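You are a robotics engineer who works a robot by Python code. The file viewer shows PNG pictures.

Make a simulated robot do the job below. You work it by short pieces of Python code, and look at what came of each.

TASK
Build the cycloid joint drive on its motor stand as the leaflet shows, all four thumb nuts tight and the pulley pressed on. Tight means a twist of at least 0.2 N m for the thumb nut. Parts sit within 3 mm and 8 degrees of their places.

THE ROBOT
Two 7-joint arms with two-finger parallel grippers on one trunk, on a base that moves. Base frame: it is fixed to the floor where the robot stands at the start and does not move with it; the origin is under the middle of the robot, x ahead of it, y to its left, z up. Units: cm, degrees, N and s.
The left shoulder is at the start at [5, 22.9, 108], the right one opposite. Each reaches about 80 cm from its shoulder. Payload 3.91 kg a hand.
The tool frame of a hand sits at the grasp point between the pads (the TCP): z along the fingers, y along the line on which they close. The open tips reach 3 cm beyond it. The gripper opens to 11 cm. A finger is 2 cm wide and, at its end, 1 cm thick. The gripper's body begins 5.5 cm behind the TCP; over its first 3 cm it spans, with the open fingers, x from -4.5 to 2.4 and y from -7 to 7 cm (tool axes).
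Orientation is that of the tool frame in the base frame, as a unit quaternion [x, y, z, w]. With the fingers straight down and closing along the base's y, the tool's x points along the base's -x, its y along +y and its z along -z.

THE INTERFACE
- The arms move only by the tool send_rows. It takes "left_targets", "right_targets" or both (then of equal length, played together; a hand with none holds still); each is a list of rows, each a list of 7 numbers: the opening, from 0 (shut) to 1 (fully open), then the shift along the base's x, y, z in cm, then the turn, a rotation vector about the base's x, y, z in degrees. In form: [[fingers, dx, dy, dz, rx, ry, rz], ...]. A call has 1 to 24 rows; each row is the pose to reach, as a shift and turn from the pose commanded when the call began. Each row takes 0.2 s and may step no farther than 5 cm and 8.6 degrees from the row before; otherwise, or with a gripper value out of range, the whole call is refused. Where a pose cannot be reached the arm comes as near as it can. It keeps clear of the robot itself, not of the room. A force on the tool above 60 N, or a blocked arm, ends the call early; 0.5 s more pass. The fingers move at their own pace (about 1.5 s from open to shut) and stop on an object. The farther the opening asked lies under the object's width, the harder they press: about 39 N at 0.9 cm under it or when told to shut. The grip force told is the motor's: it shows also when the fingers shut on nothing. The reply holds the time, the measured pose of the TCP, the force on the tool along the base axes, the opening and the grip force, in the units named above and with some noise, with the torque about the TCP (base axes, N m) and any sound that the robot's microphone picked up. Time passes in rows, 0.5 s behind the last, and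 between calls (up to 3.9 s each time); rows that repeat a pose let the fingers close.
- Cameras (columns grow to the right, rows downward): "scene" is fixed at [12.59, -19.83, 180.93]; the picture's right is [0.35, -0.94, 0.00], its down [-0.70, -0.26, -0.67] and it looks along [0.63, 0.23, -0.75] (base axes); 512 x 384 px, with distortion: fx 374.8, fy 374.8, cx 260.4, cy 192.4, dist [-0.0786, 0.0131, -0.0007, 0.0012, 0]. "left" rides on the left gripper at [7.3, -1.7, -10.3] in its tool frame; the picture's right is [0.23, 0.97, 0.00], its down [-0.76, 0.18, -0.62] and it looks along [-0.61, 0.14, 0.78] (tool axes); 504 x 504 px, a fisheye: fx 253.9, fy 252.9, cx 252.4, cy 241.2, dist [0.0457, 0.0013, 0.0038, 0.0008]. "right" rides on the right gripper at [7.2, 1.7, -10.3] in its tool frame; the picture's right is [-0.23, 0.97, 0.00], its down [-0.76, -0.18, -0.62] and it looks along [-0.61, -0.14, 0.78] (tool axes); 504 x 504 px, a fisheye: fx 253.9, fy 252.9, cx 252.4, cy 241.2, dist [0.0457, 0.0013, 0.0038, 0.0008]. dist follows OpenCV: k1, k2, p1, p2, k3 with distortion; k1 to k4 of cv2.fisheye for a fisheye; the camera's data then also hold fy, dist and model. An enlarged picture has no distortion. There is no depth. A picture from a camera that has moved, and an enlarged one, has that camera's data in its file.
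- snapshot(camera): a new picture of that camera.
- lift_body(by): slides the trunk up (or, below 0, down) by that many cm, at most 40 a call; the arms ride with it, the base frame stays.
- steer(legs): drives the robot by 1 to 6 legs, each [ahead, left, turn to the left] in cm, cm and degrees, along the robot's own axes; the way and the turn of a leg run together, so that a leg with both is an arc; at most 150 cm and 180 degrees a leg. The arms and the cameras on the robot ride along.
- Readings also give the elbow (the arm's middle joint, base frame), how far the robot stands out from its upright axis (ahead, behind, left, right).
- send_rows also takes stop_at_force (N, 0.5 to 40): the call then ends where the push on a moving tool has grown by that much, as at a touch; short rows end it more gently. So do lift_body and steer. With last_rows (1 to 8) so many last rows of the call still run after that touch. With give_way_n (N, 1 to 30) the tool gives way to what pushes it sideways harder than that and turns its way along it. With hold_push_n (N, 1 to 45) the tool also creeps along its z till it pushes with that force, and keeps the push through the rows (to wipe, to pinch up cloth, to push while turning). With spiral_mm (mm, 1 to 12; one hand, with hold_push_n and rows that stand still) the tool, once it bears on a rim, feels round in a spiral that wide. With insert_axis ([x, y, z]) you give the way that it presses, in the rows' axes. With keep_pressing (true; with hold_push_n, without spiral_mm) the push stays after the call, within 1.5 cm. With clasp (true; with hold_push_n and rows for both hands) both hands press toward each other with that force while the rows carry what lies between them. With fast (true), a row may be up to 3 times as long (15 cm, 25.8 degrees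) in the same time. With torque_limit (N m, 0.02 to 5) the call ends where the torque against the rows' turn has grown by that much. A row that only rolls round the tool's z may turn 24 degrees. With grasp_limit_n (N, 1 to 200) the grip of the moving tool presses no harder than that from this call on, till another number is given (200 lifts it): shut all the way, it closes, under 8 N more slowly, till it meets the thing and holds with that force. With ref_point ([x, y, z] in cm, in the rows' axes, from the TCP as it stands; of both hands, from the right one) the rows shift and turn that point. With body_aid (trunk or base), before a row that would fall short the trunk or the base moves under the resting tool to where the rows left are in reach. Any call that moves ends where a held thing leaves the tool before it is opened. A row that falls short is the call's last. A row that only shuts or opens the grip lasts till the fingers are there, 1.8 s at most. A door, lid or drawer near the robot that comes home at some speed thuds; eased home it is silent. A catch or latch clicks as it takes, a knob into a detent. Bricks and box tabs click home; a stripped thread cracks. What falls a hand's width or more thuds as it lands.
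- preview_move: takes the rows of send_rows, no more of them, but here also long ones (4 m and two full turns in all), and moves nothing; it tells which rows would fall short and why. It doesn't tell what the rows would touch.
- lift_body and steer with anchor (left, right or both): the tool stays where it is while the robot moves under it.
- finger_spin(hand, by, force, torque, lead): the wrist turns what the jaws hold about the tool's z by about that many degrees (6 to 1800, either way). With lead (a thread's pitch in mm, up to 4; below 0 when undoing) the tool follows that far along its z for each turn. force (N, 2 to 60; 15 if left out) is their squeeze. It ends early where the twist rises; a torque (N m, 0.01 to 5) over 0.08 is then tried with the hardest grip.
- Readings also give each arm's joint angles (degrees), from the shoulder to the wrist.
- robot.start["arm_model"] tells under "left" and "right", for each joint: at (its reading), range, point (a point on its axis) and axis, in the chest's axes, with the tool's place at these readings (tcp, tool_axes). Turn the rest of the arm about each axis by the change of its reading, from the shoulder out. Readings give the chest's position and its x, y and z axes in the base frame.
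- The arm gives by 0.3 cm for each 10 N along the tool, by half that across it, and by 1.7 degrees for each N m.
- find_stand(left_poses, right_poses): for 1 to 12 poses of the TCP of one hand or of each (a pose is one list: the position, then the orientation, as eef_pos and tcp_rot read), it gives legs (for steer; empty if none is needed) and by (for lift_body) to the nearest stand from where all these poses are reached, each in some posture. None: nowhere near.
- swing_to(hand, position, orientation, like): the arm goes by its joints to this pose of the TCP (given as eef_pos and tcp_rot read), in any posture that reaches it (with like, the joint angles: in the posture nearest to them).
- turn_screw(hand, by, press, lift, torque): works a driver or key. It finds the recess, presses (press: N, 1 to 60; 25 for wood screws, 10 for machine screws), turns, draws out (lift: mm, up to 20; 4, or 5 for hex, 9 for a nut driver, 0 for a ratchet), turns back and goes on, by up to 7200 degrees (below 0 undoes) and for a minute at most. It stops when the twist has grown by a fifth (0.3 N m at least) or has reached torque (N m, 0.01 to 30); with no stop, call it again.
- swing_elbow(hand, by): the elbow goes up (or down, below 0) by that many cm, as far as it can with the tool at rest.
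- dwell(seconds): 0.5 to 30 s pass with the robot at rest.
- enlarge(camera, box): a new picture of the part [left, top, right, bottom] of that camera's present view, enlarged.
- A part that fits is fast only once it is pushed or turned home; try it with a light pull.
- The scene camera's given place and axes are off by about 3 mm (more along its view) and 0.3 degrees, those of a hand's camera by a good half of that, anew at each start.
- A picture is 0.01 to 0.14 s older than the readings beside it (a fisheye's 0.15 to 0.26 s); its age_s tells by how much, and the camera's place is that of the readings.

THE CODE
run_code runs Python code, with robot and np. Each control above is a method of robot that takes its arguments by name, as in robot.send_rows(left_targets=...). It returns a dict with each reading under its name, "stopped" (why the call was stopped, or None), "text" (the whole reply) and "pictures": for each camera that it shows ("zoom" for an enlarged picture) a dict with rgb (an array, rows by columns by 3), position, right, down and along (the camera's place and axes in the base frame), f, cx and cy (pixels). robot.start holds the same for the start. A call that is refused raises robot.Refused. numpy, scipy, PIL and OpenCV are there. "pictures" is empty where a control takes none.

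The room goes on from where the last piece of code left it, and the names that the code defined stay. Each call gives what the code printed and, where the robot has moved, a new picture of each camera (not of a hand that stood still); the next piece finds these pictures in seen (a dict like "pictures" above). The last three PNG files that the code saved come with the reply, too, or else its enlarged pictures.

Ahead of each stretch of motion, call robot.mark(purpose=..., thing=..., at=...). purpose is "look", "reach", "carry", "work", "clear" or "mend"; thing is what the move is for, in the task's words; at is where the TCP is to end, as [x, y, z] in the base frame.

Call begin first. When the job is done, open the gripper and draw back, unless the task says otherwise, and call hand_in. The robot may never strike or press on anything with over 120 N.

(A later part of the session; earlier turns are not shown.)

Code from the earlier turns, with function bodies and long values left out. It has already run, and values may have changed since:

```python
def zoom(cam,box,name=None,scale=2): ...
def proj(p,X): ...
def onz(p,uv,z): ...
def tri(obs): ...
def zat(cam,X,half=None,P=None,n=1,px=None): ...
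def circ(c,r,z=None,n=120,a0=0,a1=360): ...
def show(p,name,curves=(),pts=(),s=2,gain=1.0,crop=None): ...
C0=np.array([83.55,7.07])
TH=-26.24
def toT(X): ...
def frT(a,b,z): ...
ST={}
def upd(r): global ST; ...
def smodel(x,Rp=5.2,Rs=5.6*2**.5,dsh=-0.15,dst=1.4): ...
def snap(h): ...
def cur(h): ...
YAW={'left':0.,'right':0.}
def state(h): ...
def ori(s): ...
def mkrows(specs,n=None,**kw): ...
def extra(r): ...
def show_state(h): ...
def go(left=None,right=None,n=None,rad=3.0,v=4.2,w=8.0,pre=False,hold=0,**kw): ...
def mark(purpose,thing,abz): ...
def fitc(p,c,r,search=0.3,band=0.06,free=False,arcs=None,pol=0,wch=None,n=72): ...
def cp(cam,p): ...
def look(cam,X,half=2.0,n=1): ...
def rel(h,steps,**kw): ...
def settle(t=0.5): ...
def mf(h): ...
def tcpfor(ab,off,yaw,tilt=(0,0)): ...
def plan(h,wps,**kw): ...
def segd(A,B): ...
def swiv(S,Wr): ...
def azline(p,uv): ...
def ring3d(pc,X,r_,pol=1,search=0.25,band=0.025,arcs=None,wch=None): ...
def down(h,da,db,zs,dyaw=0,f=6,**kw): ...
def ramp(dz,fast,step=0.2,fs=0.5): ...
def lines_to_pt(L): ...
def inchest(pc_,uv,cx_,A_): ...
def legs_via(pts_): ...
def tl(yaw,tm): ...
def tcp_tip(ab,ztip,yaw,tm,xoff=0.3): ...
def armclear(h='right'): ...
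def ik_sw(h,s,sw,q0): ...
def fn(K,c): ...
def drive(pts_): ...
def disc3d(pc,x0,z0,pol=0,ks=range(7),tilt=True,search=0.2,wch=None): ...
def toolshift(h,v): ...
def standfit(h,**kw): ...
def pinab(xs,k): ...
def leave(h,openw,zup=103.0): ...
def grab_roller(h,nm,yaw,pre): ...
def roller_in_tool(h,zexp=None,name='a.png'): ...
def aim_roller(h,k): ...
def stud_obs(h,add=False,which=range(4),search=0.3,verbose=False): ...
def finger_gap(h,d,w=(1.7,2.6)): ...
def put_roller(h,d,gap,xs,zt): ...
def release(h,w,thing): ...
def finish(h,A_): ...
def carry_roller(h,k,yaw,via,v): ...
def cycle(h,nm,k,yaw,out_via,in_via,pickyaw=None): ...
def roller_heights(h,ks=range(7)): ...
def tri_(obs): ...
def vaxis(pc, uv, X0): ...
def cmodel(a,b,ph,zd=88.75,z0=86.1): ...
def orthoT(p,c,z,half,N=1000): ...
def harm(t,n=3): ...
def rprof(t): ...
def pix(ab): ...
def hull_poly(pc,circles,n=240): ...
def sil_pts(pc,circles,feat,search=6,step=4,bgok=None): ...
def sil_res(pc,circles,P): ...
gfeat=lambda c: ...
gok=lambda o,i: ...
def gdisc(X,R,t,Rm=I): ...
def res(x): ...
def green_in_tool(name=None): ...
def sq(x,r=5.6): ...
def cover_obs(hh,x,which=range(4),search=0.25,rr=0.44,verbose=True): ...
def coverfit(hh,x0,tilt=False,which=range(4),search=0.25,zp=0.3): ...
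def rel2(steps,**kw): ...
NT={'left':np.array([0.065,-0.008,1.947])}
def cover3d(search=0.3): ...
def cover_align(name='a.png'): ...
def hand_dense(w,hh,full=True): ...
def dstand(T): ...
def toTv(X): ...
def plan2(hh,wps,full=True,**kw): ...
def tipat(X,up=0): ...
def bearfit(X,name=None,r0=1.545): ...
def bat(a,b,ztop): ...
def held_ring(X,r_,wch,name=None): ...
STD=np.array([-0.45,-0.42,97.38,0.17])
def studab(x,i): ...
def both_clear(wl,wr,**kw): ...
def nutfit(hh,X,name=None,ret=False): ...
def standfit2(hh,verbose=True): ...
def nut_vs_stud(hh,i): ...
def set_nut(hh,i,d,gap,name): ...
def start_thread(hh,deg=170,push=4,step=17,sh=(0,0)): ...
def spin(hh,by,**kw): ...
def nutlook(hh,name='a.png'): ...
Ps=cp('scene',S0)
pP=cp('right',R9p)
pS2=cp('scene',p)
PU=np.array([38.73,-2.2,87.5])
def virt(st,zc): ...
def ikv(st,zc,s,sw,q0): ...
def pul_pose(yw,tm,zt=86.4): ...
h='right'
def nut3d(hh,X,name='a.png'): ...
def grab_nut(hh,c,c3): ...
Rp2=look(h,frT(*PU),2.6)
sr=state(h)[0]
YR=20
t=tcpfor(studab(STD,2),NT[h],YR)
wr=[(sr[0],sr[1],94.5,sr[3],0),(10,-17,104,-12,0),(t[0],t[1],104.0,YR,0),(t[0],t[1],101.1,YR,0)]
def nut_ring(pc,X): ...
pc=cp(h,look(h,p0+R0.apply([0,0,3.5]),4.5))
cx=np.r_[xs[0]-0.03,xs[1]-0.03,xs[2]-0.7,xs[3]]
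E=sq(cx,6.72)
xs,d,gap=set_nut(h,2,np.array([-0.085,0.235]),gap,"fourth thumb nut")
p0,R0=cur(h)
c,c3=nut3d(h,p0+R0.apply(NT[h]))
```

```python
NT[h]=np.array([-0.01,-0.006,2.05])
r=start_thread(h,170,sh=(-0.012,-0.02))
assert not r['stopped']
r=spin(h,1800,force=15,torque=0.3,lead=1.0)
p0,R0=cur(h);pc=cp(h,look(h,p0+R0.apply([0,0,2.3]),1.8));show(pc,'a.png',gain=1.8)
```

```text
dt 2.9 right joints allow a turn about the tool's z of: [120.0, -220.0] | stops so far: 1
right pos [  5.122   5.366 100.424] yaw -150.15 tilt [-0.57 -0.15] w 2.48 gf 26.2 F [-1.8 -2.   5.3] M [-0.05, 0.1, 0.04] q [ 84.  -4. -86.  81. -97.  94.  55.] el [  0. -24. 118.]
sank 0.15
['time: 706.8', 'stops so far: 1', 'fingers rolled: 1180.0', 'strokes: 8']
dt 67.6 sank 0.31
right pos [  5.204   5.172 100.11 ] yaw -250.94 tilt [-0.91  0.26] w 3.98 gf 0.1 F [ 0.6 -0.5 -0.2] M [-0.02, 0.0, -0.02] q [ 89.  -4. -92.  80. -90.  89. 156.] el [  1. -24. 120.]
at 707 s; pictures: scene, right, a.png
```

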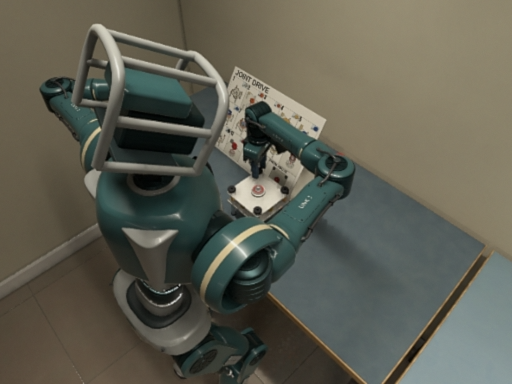

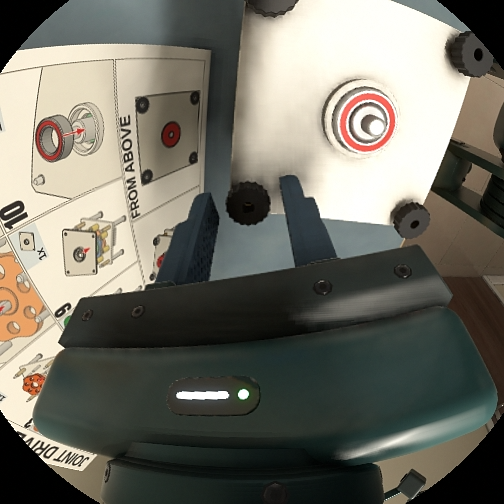

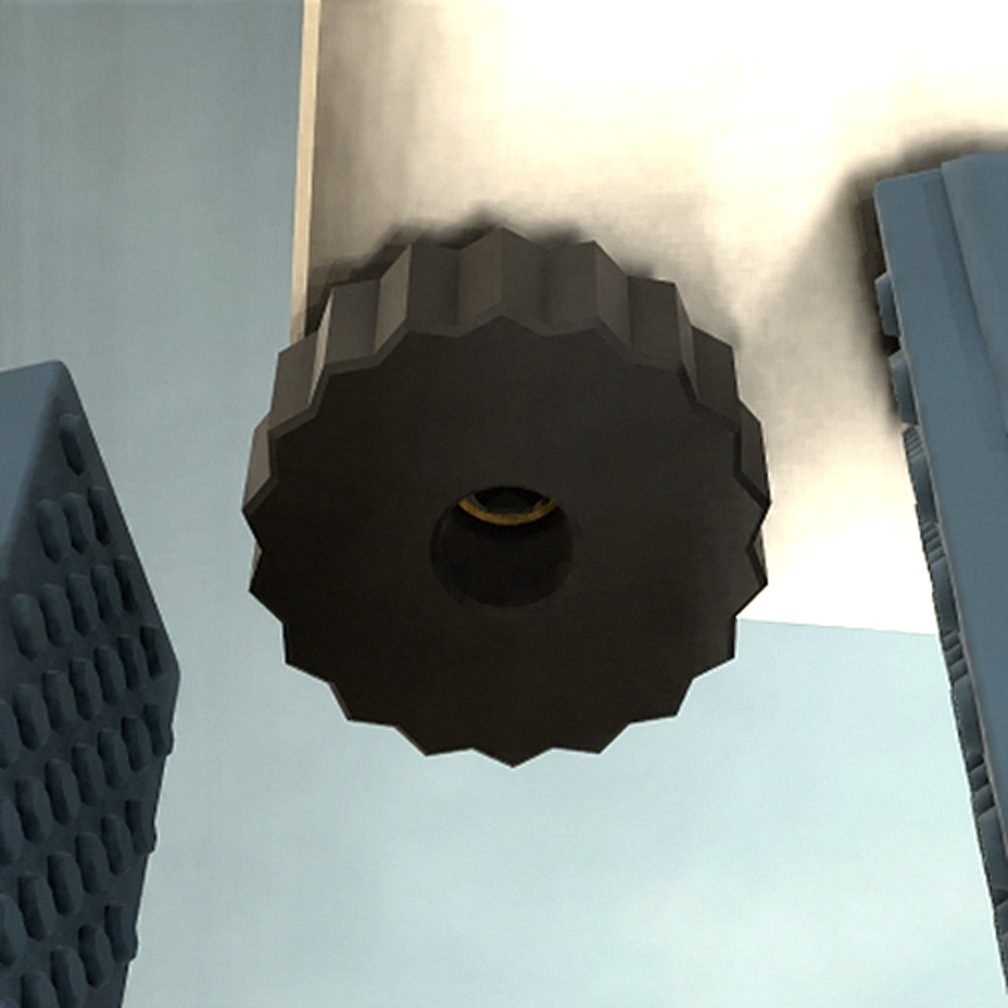

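```python
r=spin(h,900,force=15,torque=0.3,lead=1.0)
xs=standfit2(h);X=smodel(xs,dst=0)[10]+[0,0,0.55]
pc=cp(h,look(h,X,1.8));show(pc,'a.png',curves=[circ(X,0.378),circ(X-[0,0,0.08],1.28),circ(X-[0,0,0.93],1.28)],gain=2.0)
p=zat('scene',frT(-0.45,-0.42,96),px=36,P=Ps);show(cp('scene',p),'b.png',gain=1.2)
print(ST['right_joint angles'])
```

```text
['time: 770.4', 'stops so far: 1', 'fingers rolled: 578.0', 'strokes: 8', 'stopped: the twist at the wrist rose to the torque asked for']
dt 63.6 sank 0.16
right pos [ 5.117  5.395 99.95 ] yaw -115.84 tilt [-1.03  0.16] w 3.72 gf 0.0 F [-0.   0.1  0.2] M [0.01, 0.01, -0.01] q [ 90.  -4. -94.  80. -89.  87.  21.] el [  1. -24. 121.]
stand [-0.45 -0.42 97.38  0.17] [] res 0.00
[90.1, -4.0, -93.6, 80.0, -89.2, 87.4, 20.9]
at 770 s; pictures: scene, right, a.png, b.png
```

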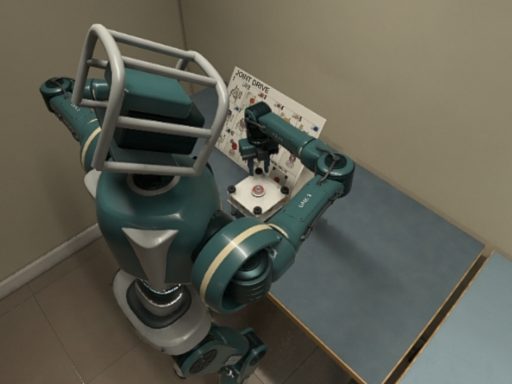

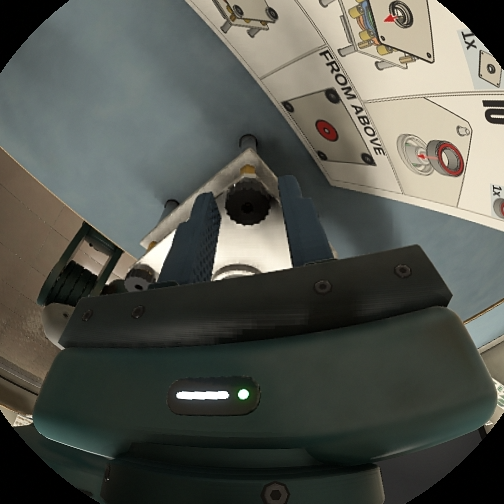

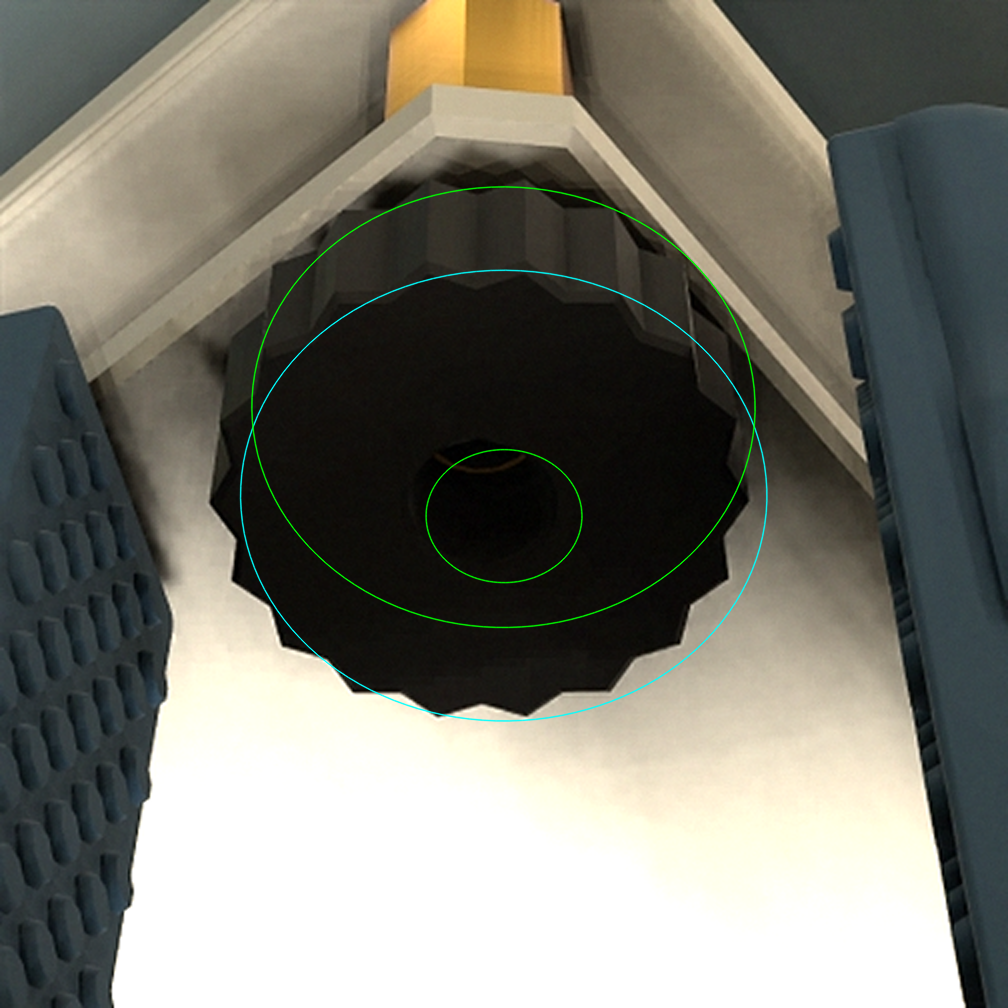

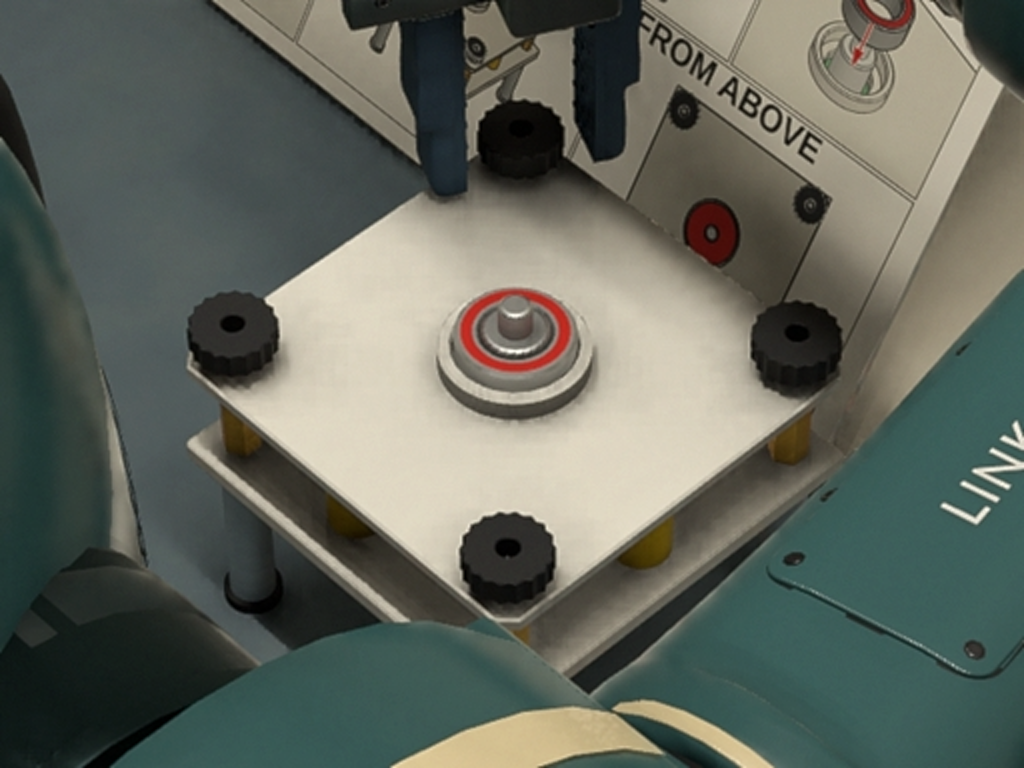

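```python
YAW[h]=-115.8;NUTS=[0,1,2,3]
p=cp('scene',snap('scene'))
def foot(st,z=2,hx=(-29.5,20),hy=22):
    c,s=np.cos(np.radians(st[2])),np.sin(np.radians(st[2]))
    P=[(hx[0],-hy),(hx[1],-hy),(hx[1],hy),(hx[0],hy),(hx[0],-hy)];P=np.vstack([np.linspace(P[i],P[i+1],12) for i in range(4)])
    return np.array([frT(st[0]+x*c-y*s,st[1]+x*s+y*c,z) for x,y in P])
show(p,'a.png',curves=[foot((-35.45,-6.3,1.2)),foot((-38.5,-23,75))],gain=1.3)
show(snap('left'),'b.png',s=1.5)
sr=state(h)[0]
wr=[(sr[0],sr[1],104.2,sr[3],3.7),(9,-8,105,-85,4.5),(18,-22,104,-45,5.4)]
plan2(h,wr,rad=2.2,v=4.4)
q0=np.array(ST['right_joint angles'])
for st in((-35.45,-6.3,1.2),(-38.5,-10,22),(-41,-14,45),(-38.5,-23,75)):
    q,e,w,Q=ikv(st,120.7,[18,-22,104,-45,5,0,0],85,q0);q0=q;print(st,q.round(0),round(e,2),Q[3].round(0))
print(legs_via([(-41,-14,45),(-38.5,-23,75)]))
```

```text
leaflet [ 7.   7.8  8.   7.2  6.5  6.   5.9  6.4  6.8  7.8  9.2 10.5 11.3] 
stand [ 0.8  2.4  3.1  2.9  3.7  4.4  4.7  6.3  8.7 11.7 14.6 16.7 17.7] 
wall 19.2
N 13 every row is in reach
(-35.45, -6.3, 1.2) [ 96.  33. -96.  82. -84.  89. -85.] 0.0 [ -3. -44. 123.]
(-38.5, -10, 22) [ 101.   59. -101.   96.  -84.   88.  -77.] 0.0 [  0. -46. 124.]
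(-41, -14, 45) [  8.  96.  -9. 107. -84.  88. -74.] 0.0 [  2. -47. 124.]
(-38.5, -23, 75) [ 80. 132. -82. 122. -84.  87. -70.] 0.0 [  4. -48. 124.]
[[-8.31864385858467, -5.007592574625519, 43.86], [-6.619586473383026, -6.7418127816992355, 30.000000000000004]]
at 770 s; pictures: scene, a.png, b.png
```

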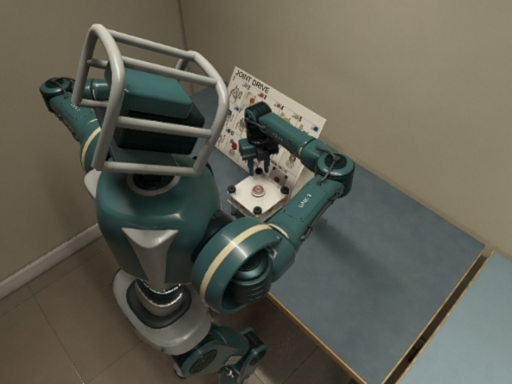

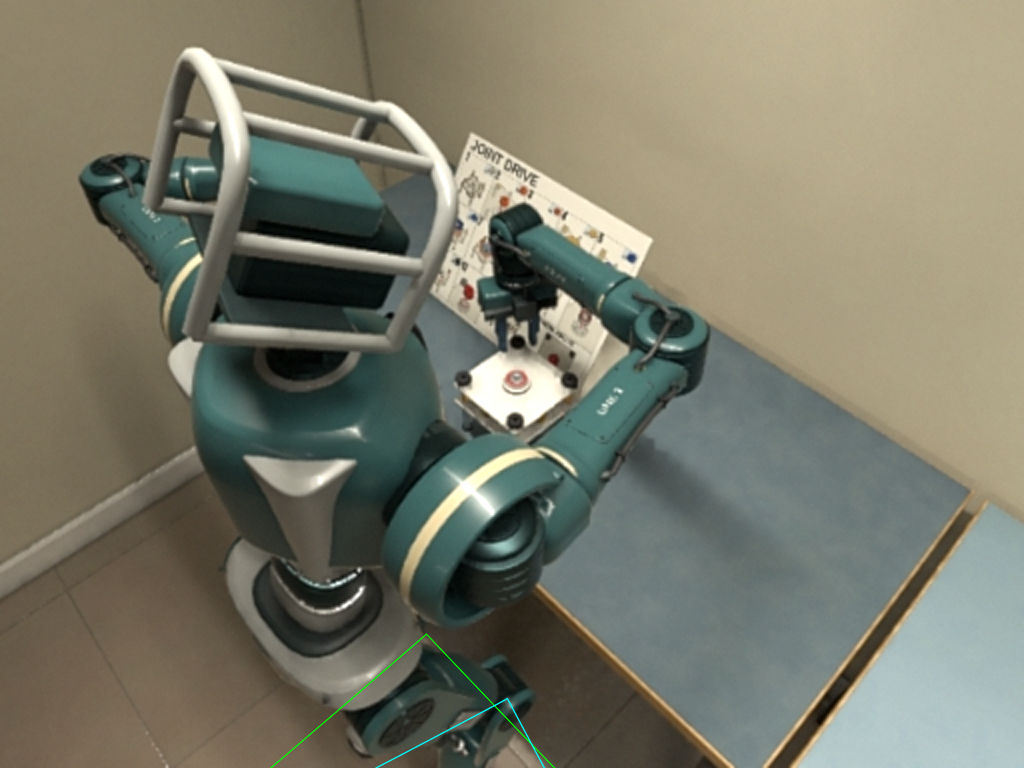

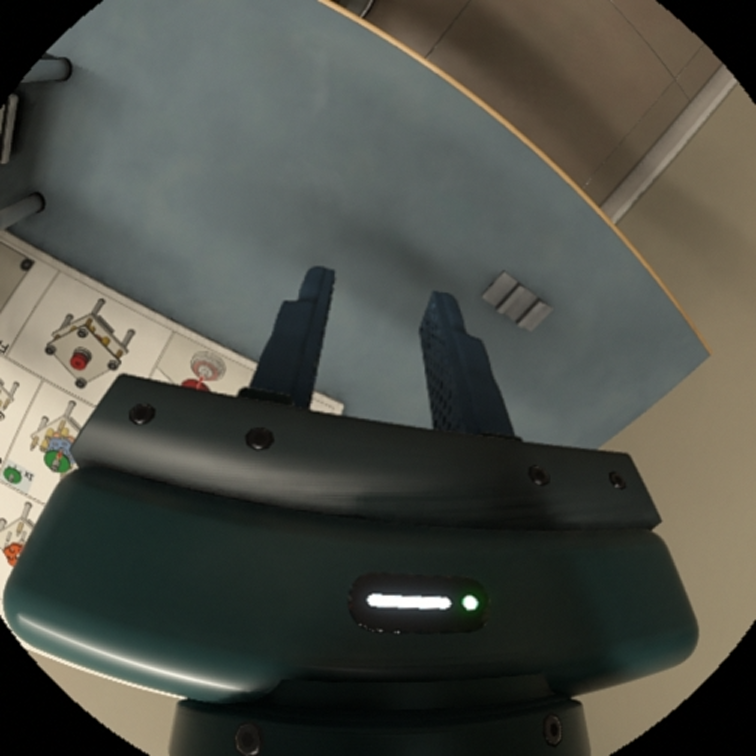

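```python
wr=[(sr[0],sr[1],104.2,sr[3],3.7),(9,-7,105,-85,4.5),(20,-20,104,-40,5.4)]
plan2(h,wr,rad=2.2,v=4.4)
mark("reach","pulley",tuple(pul_pose(20,12)[0][:3]))
go(right=wr,rad=2.2,v=4.4)
L=legs_via([(-41.5,-14,45),(-38.6,-23,75)]);h0=ST['robot x, y, heading'][2]
r=upd(robot.steer(legs=L,anchor='right'));print(extra(r),r['stopped'],ST['time'])
YAW['left']+=ST['robot x, y, heading'][2]-h0
print('base',toT(ST['robot x, y, heading'])[:2],ST['robot x, y, heading'][2]-TH,toT(ST['chest position']))
show_state('right');show_state('left');armclear('right')
```

```text
leaflet [7.  7.8 8.  7.1 6.3 5.6 5.3 5.3 5.3 5.9 7.1 8.2 9. ] 
stand [ 0.8  2.5  3.1  3.   3.9  4.4  4.8  6.2  8.6 11.5 14.4 16.6 17.8] 
wall 17.3
N 13 every row is in reach
>> right joints allow a turn about the tool's z of: [260.0, -80.0] | stops so far: 1
right pos [ 20.035 -20.126 103.991] yaw -39.99 tilt [0.38 0.15] w 5.3 gf 0.0 F [-0.4  0.   0.1] M [0.0, 0.02, -0.01] q [ 92.  28. -89.  74. -89.  92. -92.] el [ -1. -41. 122.]
stops so far: 1 None 784.8
base [-38.535 -22.429] 74.94 [-38.666 -22.772 121.11 ]
right pos [ 20.151 -19.813 104.127] yaw -40.04 tilt [0.3  0.31] w 5.3 gf 0.0 F [-0.4 -0.4 -0.4] M [0.01, 0.0, 0.0] q [ 94. 126. -88. 116. -90.  96. -74.] el [  6. -46. 120.]
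left pos [-66.427  14.644 101.783] yaw 94.20 tilt [-0.13  0.19] w 3.71 gf 0.0 F [ 0.9  0.2 -0.4] M [0.0, 0.05, -0.02] q [  62.   95.  -64.  134.  -90.   88. -122.] el [-89.  -4. 122.]
shoulder [-15.3 -23.8 121.1] elbow [  6.  -46.5 119.9] wrist [ 20.2 -20.2 123. ] fore 19.7 upper 42.5
swivel 95.0
at 785 s; pictures: scene, right, left
```

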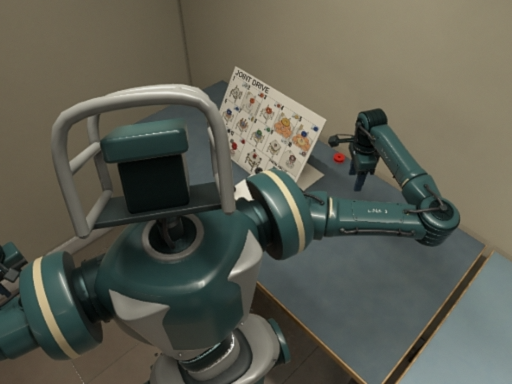

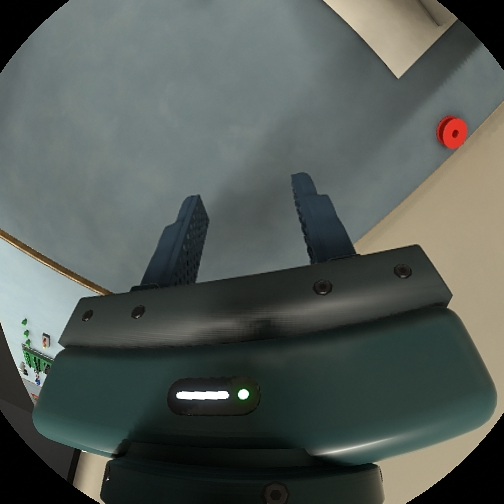

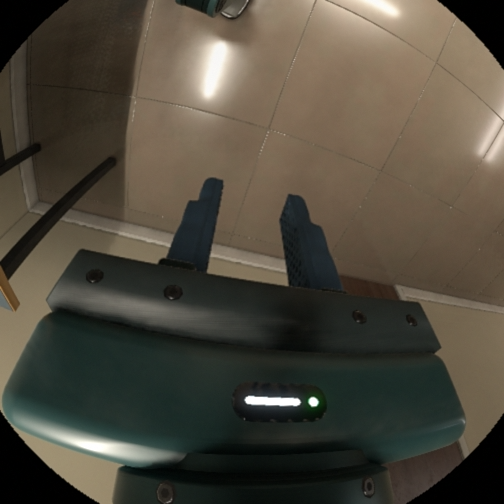

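```python
settle()
Rp3=look(h,frT(*PU),2.6);pc3=cp(h,Rp3)
VP=[pP,pS2,cp(h,Rp2),pc3];ob=[]
for pc_ in VP:
    c=fitc(pc_,frT(*PU),0.52,search=0.4,band=0.05,free=True,pol=-1);ob.append((pc_,proj(pc_,c)));print(toT(c),fitc.info)
X,res_=tri(ob);print(toT(X),np.round(res_,2))
show(pc3,'a.png',curves=[circ(X,2.0),circ(X,0.52),circ(np.r_[X[:2],86.2],2.0)],gain=1.2)
p=zoom(h,[300,0,504,204],None) if False else None
P=cp(h,snap(h));p=cp(h,zat(h,frT(24,2,88),px=95,P=P));show(p,'b.png')
print([toT(onz(P,uv,86.2)) for uv in[(399,78),(437,27),(322,0),(455,14)]])
```

```text
[38.713 -2.224 87.5  ] (0.524, 72, 72, 0.0045)
[38.765 -2.149 87.5  ] (0.52, 72, 72, 0.007)
[38.572 -2.347 87.5  ] (0.508, 72, 72, 0.0082)
[38.521 -2.221 87.5  ] (0.524, 72, 72, 0.008)
[38.69  -2.214 87.455] [0.04 0.1  0.1  0.11]
[array([28.426, -3.618, 86.2  ]), array([27.478,  4.267, 86.2  ]), array([16.774, -3.7  , 86.2  ]), array([27.939,  7.406, 86.2  ])]
at 785 s; pictures: scene, a.png, b.png
```

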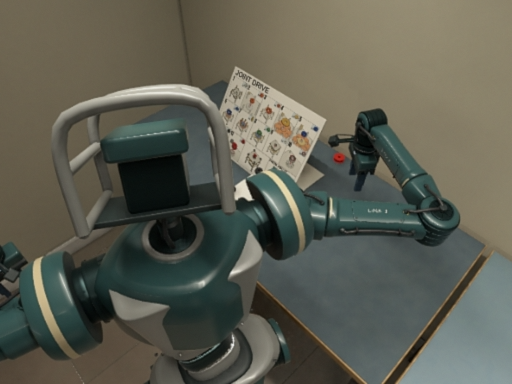

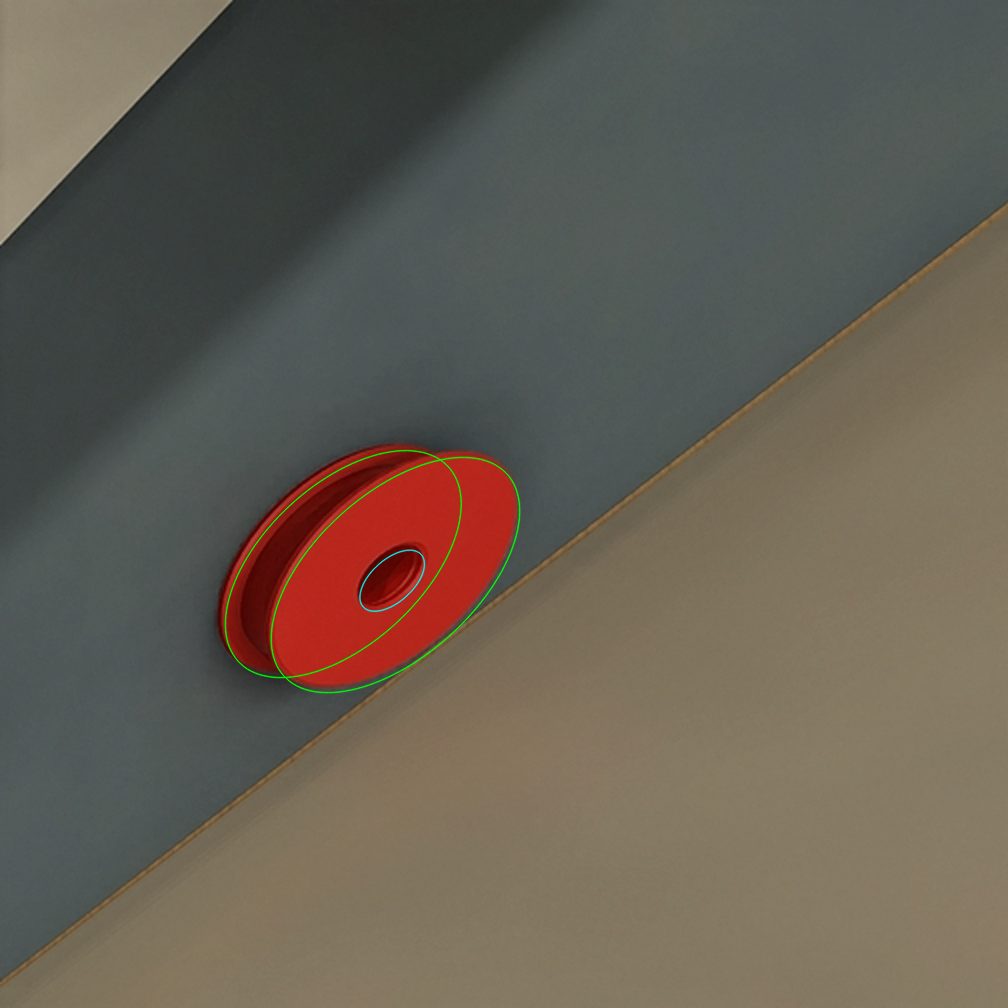

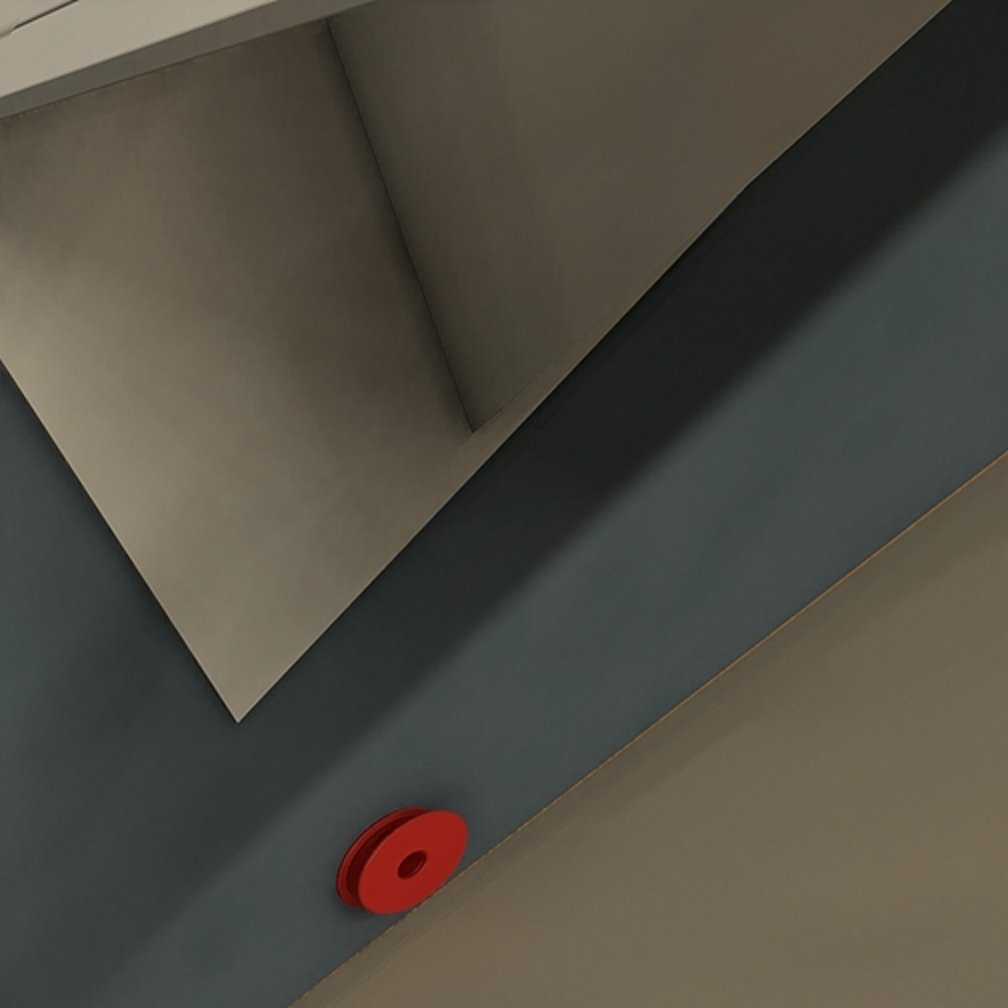

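```python
PU=np.array([38.66,-2.22,87.45]);YP=10;TP=10
ta,tb=tl(YP,TP);Rm=ori([0,0,0,YP,0,ta,tb])
def tipat(X,up=0): return toT(frT(*X)-Rm.apply([0,0,3+up]))
G0=tipat([PU[0],PU[1],86.45],1.3);G1=tipat([PU[0],PU[1],86.45],4.2)
wr=[(35.0,-16,96,YP-8,5.8,ta*0.9,tb*0.9),(G1[0],G1[1],G1[2],YP,5.8,ta,tb),(G0[0],G0[1],G0[2],YP,5.8,ta,tb)]
plan2(h,wr,rad=2.0,v=3.6)
out,N=mkrows({h:wr},rad=2.0,v=3.6);q0=np.array(ST['right_joint angles'])
for s in out[h][2]:
    o=[]
    for sw in(70,95,115):
        q,e,w,Q=ik_sw(h,s,sw,q0);o.append('%.1f'%segd(Q[3],Q[5]))
        if sw==95: qq=q
    q0=qq;print(s[:4].round(1),qq.round(0),o)
```

```text
leaflet [8.8 8.3 7.7 7.3 7.4 7.6 7.9 5.5 3.4 2.9 3.5 4.5 4.6] 
stand [18.4 18.3 17.9 17.7 17.7 18.  18.6 18.9 18.9 19.1 19.4 19.5 19.5] 
wall 2.5
N 13 every row is in reach
[ 20.9 -19.6 103.7 -37.9] [ 95. 124. -89. 115. -90.  95. -77.] ['19.0', '19.0', '19.0']
[ 22.4 -19.3 102.9 -33.7] [ 96. 123. -91. 112. -92.  94. -82.] ['18.1', '18.1', '18.1']
[ 24.6 -18.7 101.7 -27.5] [ 99. 121. -95. 107. -95.  92. -91.] ['16.9', '16.9', '16.9']
[ 27.2 -18.  100.3 -20.1] [ 102.  118.  -99.  102.  -98.   90. -100.] ['15.7', '15.7', '15.7']
[ 29.8 -17.3  98.9 -12.8] [ 106.  115. -104.   96. -101.   87. -110.] ['14.9', '14.9', '14.9']
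[ 32.4 -16.7  97.4  -5.4] [ 111.  112. -110.   90. -103.   84. -120.] ['14.5', '14.5', '14.5']
[ 34.8 -15.4  96.    1.6] [ 119.  109. -119.   83. -105.   81. -129.] ['14.0', '14.0', '14.0']
[ 35.7 -12.2  95.3   4.2] [ 131.  105. -131.   79. -105.   80. -130.] ['11.9', '11.9', '11.9']
[36.3 -9.  94.7  6.2] [ 143.  100. -146.   75. -103.   77. -130.] ['10.1', '10.1', '10.4']
[36.8 -5.7 94.1  8.1] [ 131.   90. -146.   72.  -93.   68. -130.] ['8.5', '8.5', '8.7']
[37.4 -3.  93.3  9.7] [  29.   78.  -30.   63. -106.   77. -134.] ['7.1', '7.0', '6.7']
[37.8 -2.4 91.6 10. ] [  33.   75.  -35.   59. -107.   75. -136.] ['6.7', '6.8', '6.7']
[37.9 -2.3 90.7 10. ] [  33.   74.  -36.   58. -107.   74. -136.] ['6.7', '6.9', '7.0']
at 785 s; pictures: scene
```

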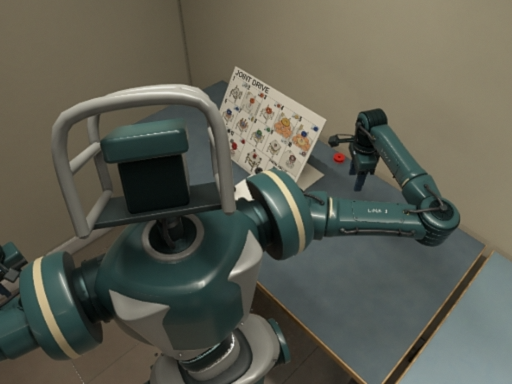

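```python
go(right=wr,rad=2.0,v=3.4);settle();print(mf(h));armclear(h)
def pulfit(X,name='a.png'):
    p=look(h,X,2.6);pc=cp(h,p)
    c=fitc(pc,X,0.52,search=0.4,band=0.05,free=True,pol=-1);i1=fitc.info
    c2=fitc(pc,c,2.0,search=0.06,band=0.12,free=True,pol=1);i2=fitc.info
    p0,R0=cur(h);print('pulley',toT(c),i1,toT(c2),i2,'in tool',R0.inv().apply(c-p0))
    show(pc,name,curves=[circ(c,i1[0]),circ(c2,i2[0]),circ(c-[0,0,1.25],2.0)],gain=1.3);return c,pc
cpu,pcu=pulfit(frT(*PU));Rp4=pcu
```

```text
>> right joints allow a turn about the tool's z of: [300.0, -30.0] | stops so far: 1
right pos [38.085 -2.441 90.443] yaw 9.73 tilt [  1.88 -10.12] w 5.72 gf 0.0 F [-0.  -0.6 -0.9] M [-0.02, -0.01, 0.01] q [  84.   79. -110.   58.  -85.   61. -135.] el [ 16. -24. 120.]
[ 0.16  0.15 -0.24]
shoulder [-15.2 -23.7 121.3] elbow [ 15.9 -23.9 119.9] wrist [ 34.7  -3.1 109.3] fore 6.8 upper 22.8
swivel 68.1
pulley [38.615 -2.225 87.45 ] (0.511, 52, 72, 0.003) [38.609 -2.224 87.45 ] (1.991, 64, 72, 0.0099) in tool [-0.036  0.151  3.072]
at 789 s; pictures: scene, right, a.png
```

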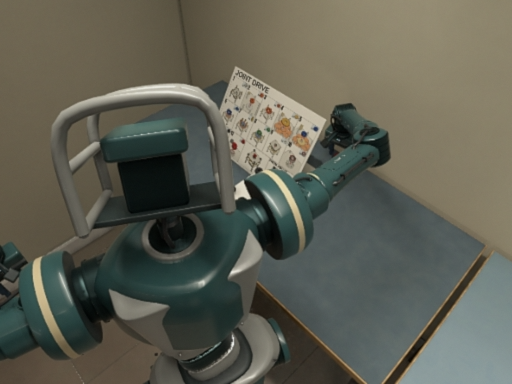

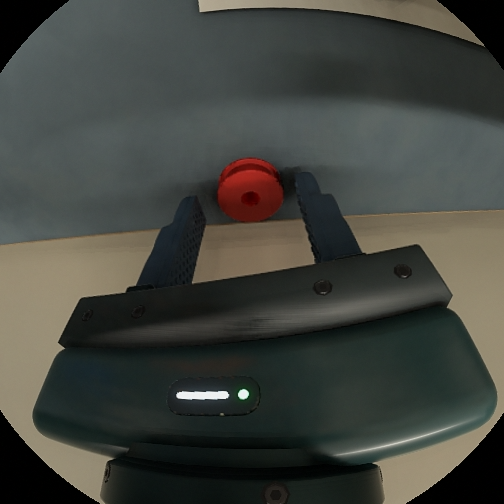

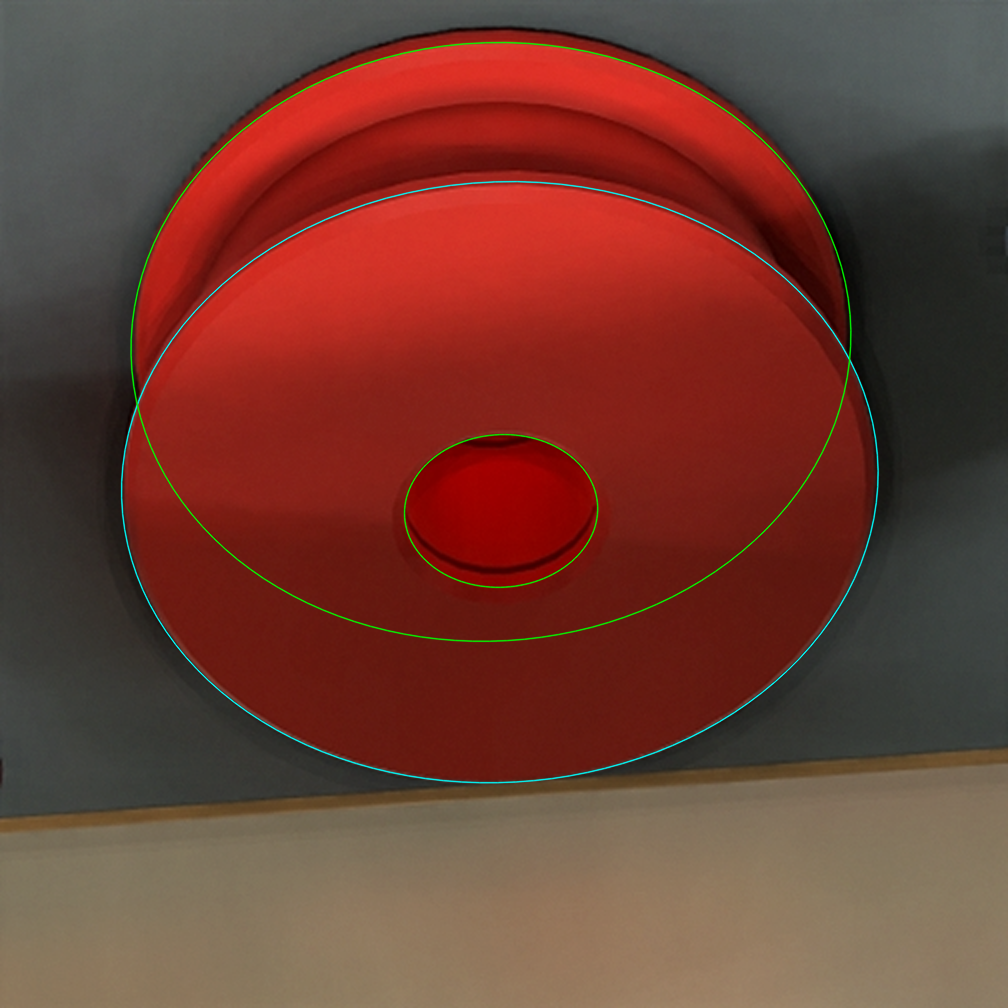

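```python
p0,R0=cur(h);v=R0.inv().apply(cpu-p0)
d=toolshift(h,[v[0]-0.02,v[1],v[2]-2.06]);print(d)
r=rel(h,[(5.2,*(d*0.55)),(4.7,*d),(4.7,*d),(0,*d)],grasp_limit_n=30)
settle();print(mf(h))
cpu,pcu=pulfit(cpu);Rp5=pcu;p0,R0=cur(h);PG=(p0,R0);PTl=R0.inv().apply(cpu-p0);PAX=R0.inv().apply([0,0,1.])
```

```text
[ 0.206  0.191 -0.985]
dt 1.2 stops so far: 1
right pos [38.197 -2.39  89.698] yaw 9.76 tilt [  1.94 -10.02] w 3.87 gf 21.5 F [-0.7 -0.4 -0.4] M [0.0, -0.02, -0.03] q [  83.   77. -110.   56.  -83.   60. -136.] el [ 16. -23. 119.]
[ 0.35 -0.03 -0.08]
pulley [38.687 -2.306 87.45 ] (0.516, 57, 72, 0.0021) [38.663 -2.303 87.45 ] (2.026, 60, 72, 0.0265) in tool [-0.091 -0.009  2.3  ]
at 791 s; pictures: scene, right, a.png
```

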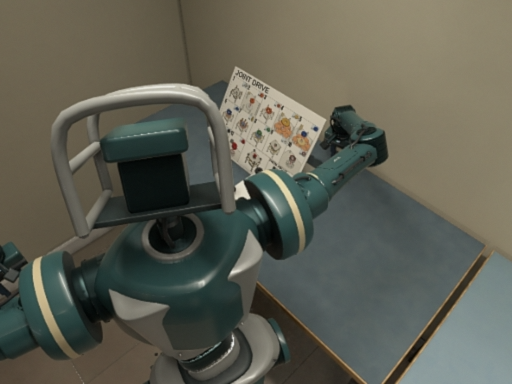

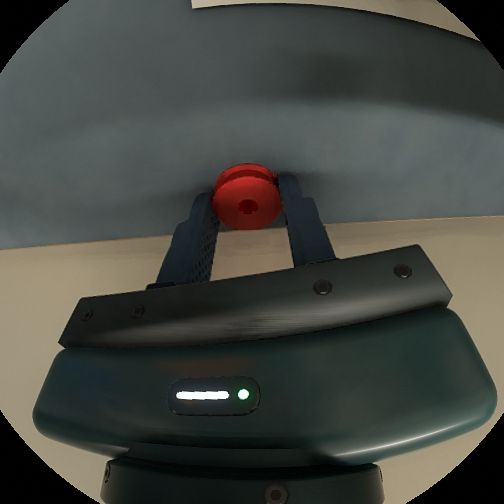

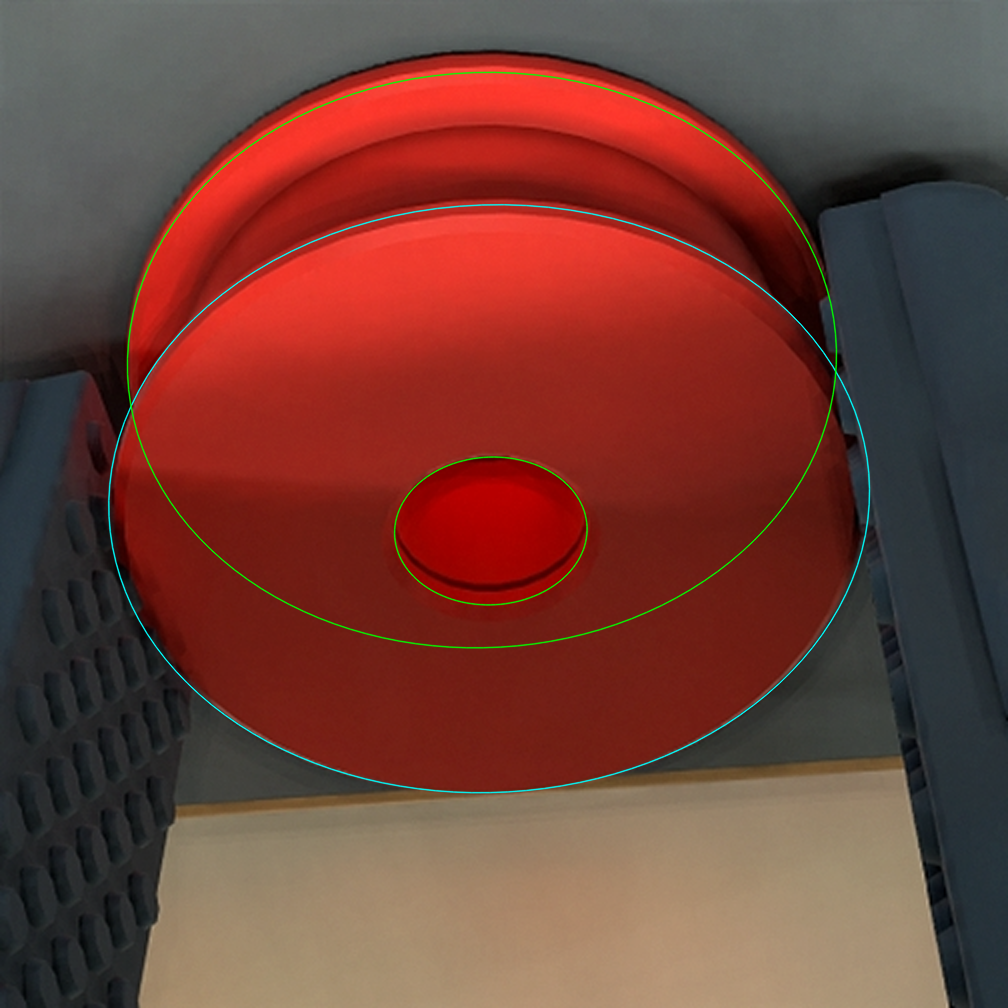

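```python
def wp(a,b,z,yw,o=0,tm=10.2): return (a,b,z,yw,o,*tl(yw,tm))
def pat(a,b,ztop,yw): return toT(frT(a,b,ztop)-ori([0,0,0,yw,0,*tl(yw,10.2)]).apply(PTl))
sr=state(h)[0];U=toT(frT(*sr[:3])-Rm.apply([0,0,3.3]));YQ=-70
H1=pat(-0.46,-0.44,102.6,YQ);H0=pat(-0.46,-0.44,100.95,YQ)
wr=[wp(*U,10),wp(35,-16,95.5,2),wp(20,-20,102.5,-25),wp(7,-9,105,-55),wp(*H1,YQ),wp(*H0,YQ)]
plan2(h,wr,rad=1.6,v=3.8)
out,N=mkrows({h:wr},rad=1.6,v=3.8);print(out[h][2][:,:4].round(1)[[0,1,2,3,4,-6,-5,-4,-3,-2,-1]])
```

```text
leaflet [ 4.6  4.4  3.5  3.3  4.6  6.9  7.7  6.8  6.8  7.6  7.7  6.9  6.8  7.2  7.8  8.8 10.1 11.9 13.2 13.1] 
stand [19.6 19.5 19.2 18.8 18.5 18.4 16.6 15.3 14.6 14.5 14.1 12.7  9.7  7.1  5.5  4.5  3.1  2.6  2.   1. ] 
wall 2.4
N 20 every row is in reach
[[ 38.   -2.4  90.7   9.8]
 [ 37.6  -2.9  92.7   9.7]
 [ 37.   -5.8  93.6   8.1]
 [ 36.3  -9.3  94.2   6. ]
 [ 35.6 -12.8  94.9   3.9]
 [  7.4  -9.3 104.9 -54. ]
 [  5.   -6.6 105.  -59. ]
 [  2.6  -3.8 104.9 -63.7]
 [  0.6  -1.4 104.9 -67.6]
 [ -0.6   0.  104.2 -70. ]
 [ -0.6   0.  103.2 -70. ]]
at 791 s; pictures: scene
```

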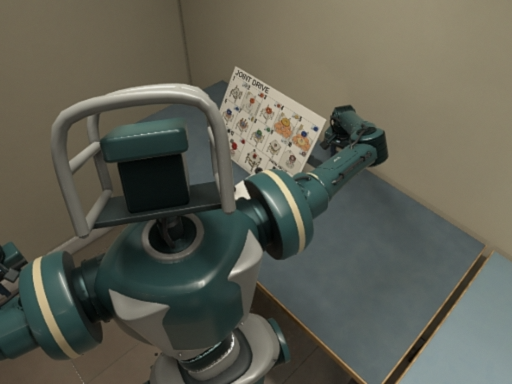

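```python
mark("carry","pulley",tuple(pat(-0.46,-0.44,99.5,YQ)))
go(right=wr,rad=1.6,v=3.8);settle();print(mf(h));armclear(h)
p0,R0=cur(h);Rp6=cp(h,look(h,p0+R0.apply(PTl+[0,0,1]),3.3))
X=p0+R0.apply(PTl);print('axis lean',toT(np.r_[C0,0]+R0.apply(PAX))[:2]*57.3)
show(Rp6,'a.png',curves=[circ(X,0.516),circ(X,2.0),circ(frT(STD[0],STD[1],STD[2]+0.56),1.555)])
```

```text
>> right joints allow a turn about the tool's z of: [150.0, -190.0] | stops so far: 1
right pos [ -0.689   0.249 103.058] yaw -69.74 tilt [-9.41 -3.12] w 3.84 gf 26.4 F [ 0.2  0.4 -0.7] M [0.01, 0.0, -0.01] q [ 93.  74. -92. 128. -85.  99.  19.] el [ 16. -21. 122.]
[-0.18  0.05 -0.34]
shoulder [-15.1 -23.7 121.2] elbow [ 15.9 -21.3 121.6] wrist [ -1.5   3.2 121.7] fore 19.4 upper 21.3
swivel 89.7
axis lean [ 0.589 -0.11 ]
at 795 s; pictures: scene, right, a.png
```

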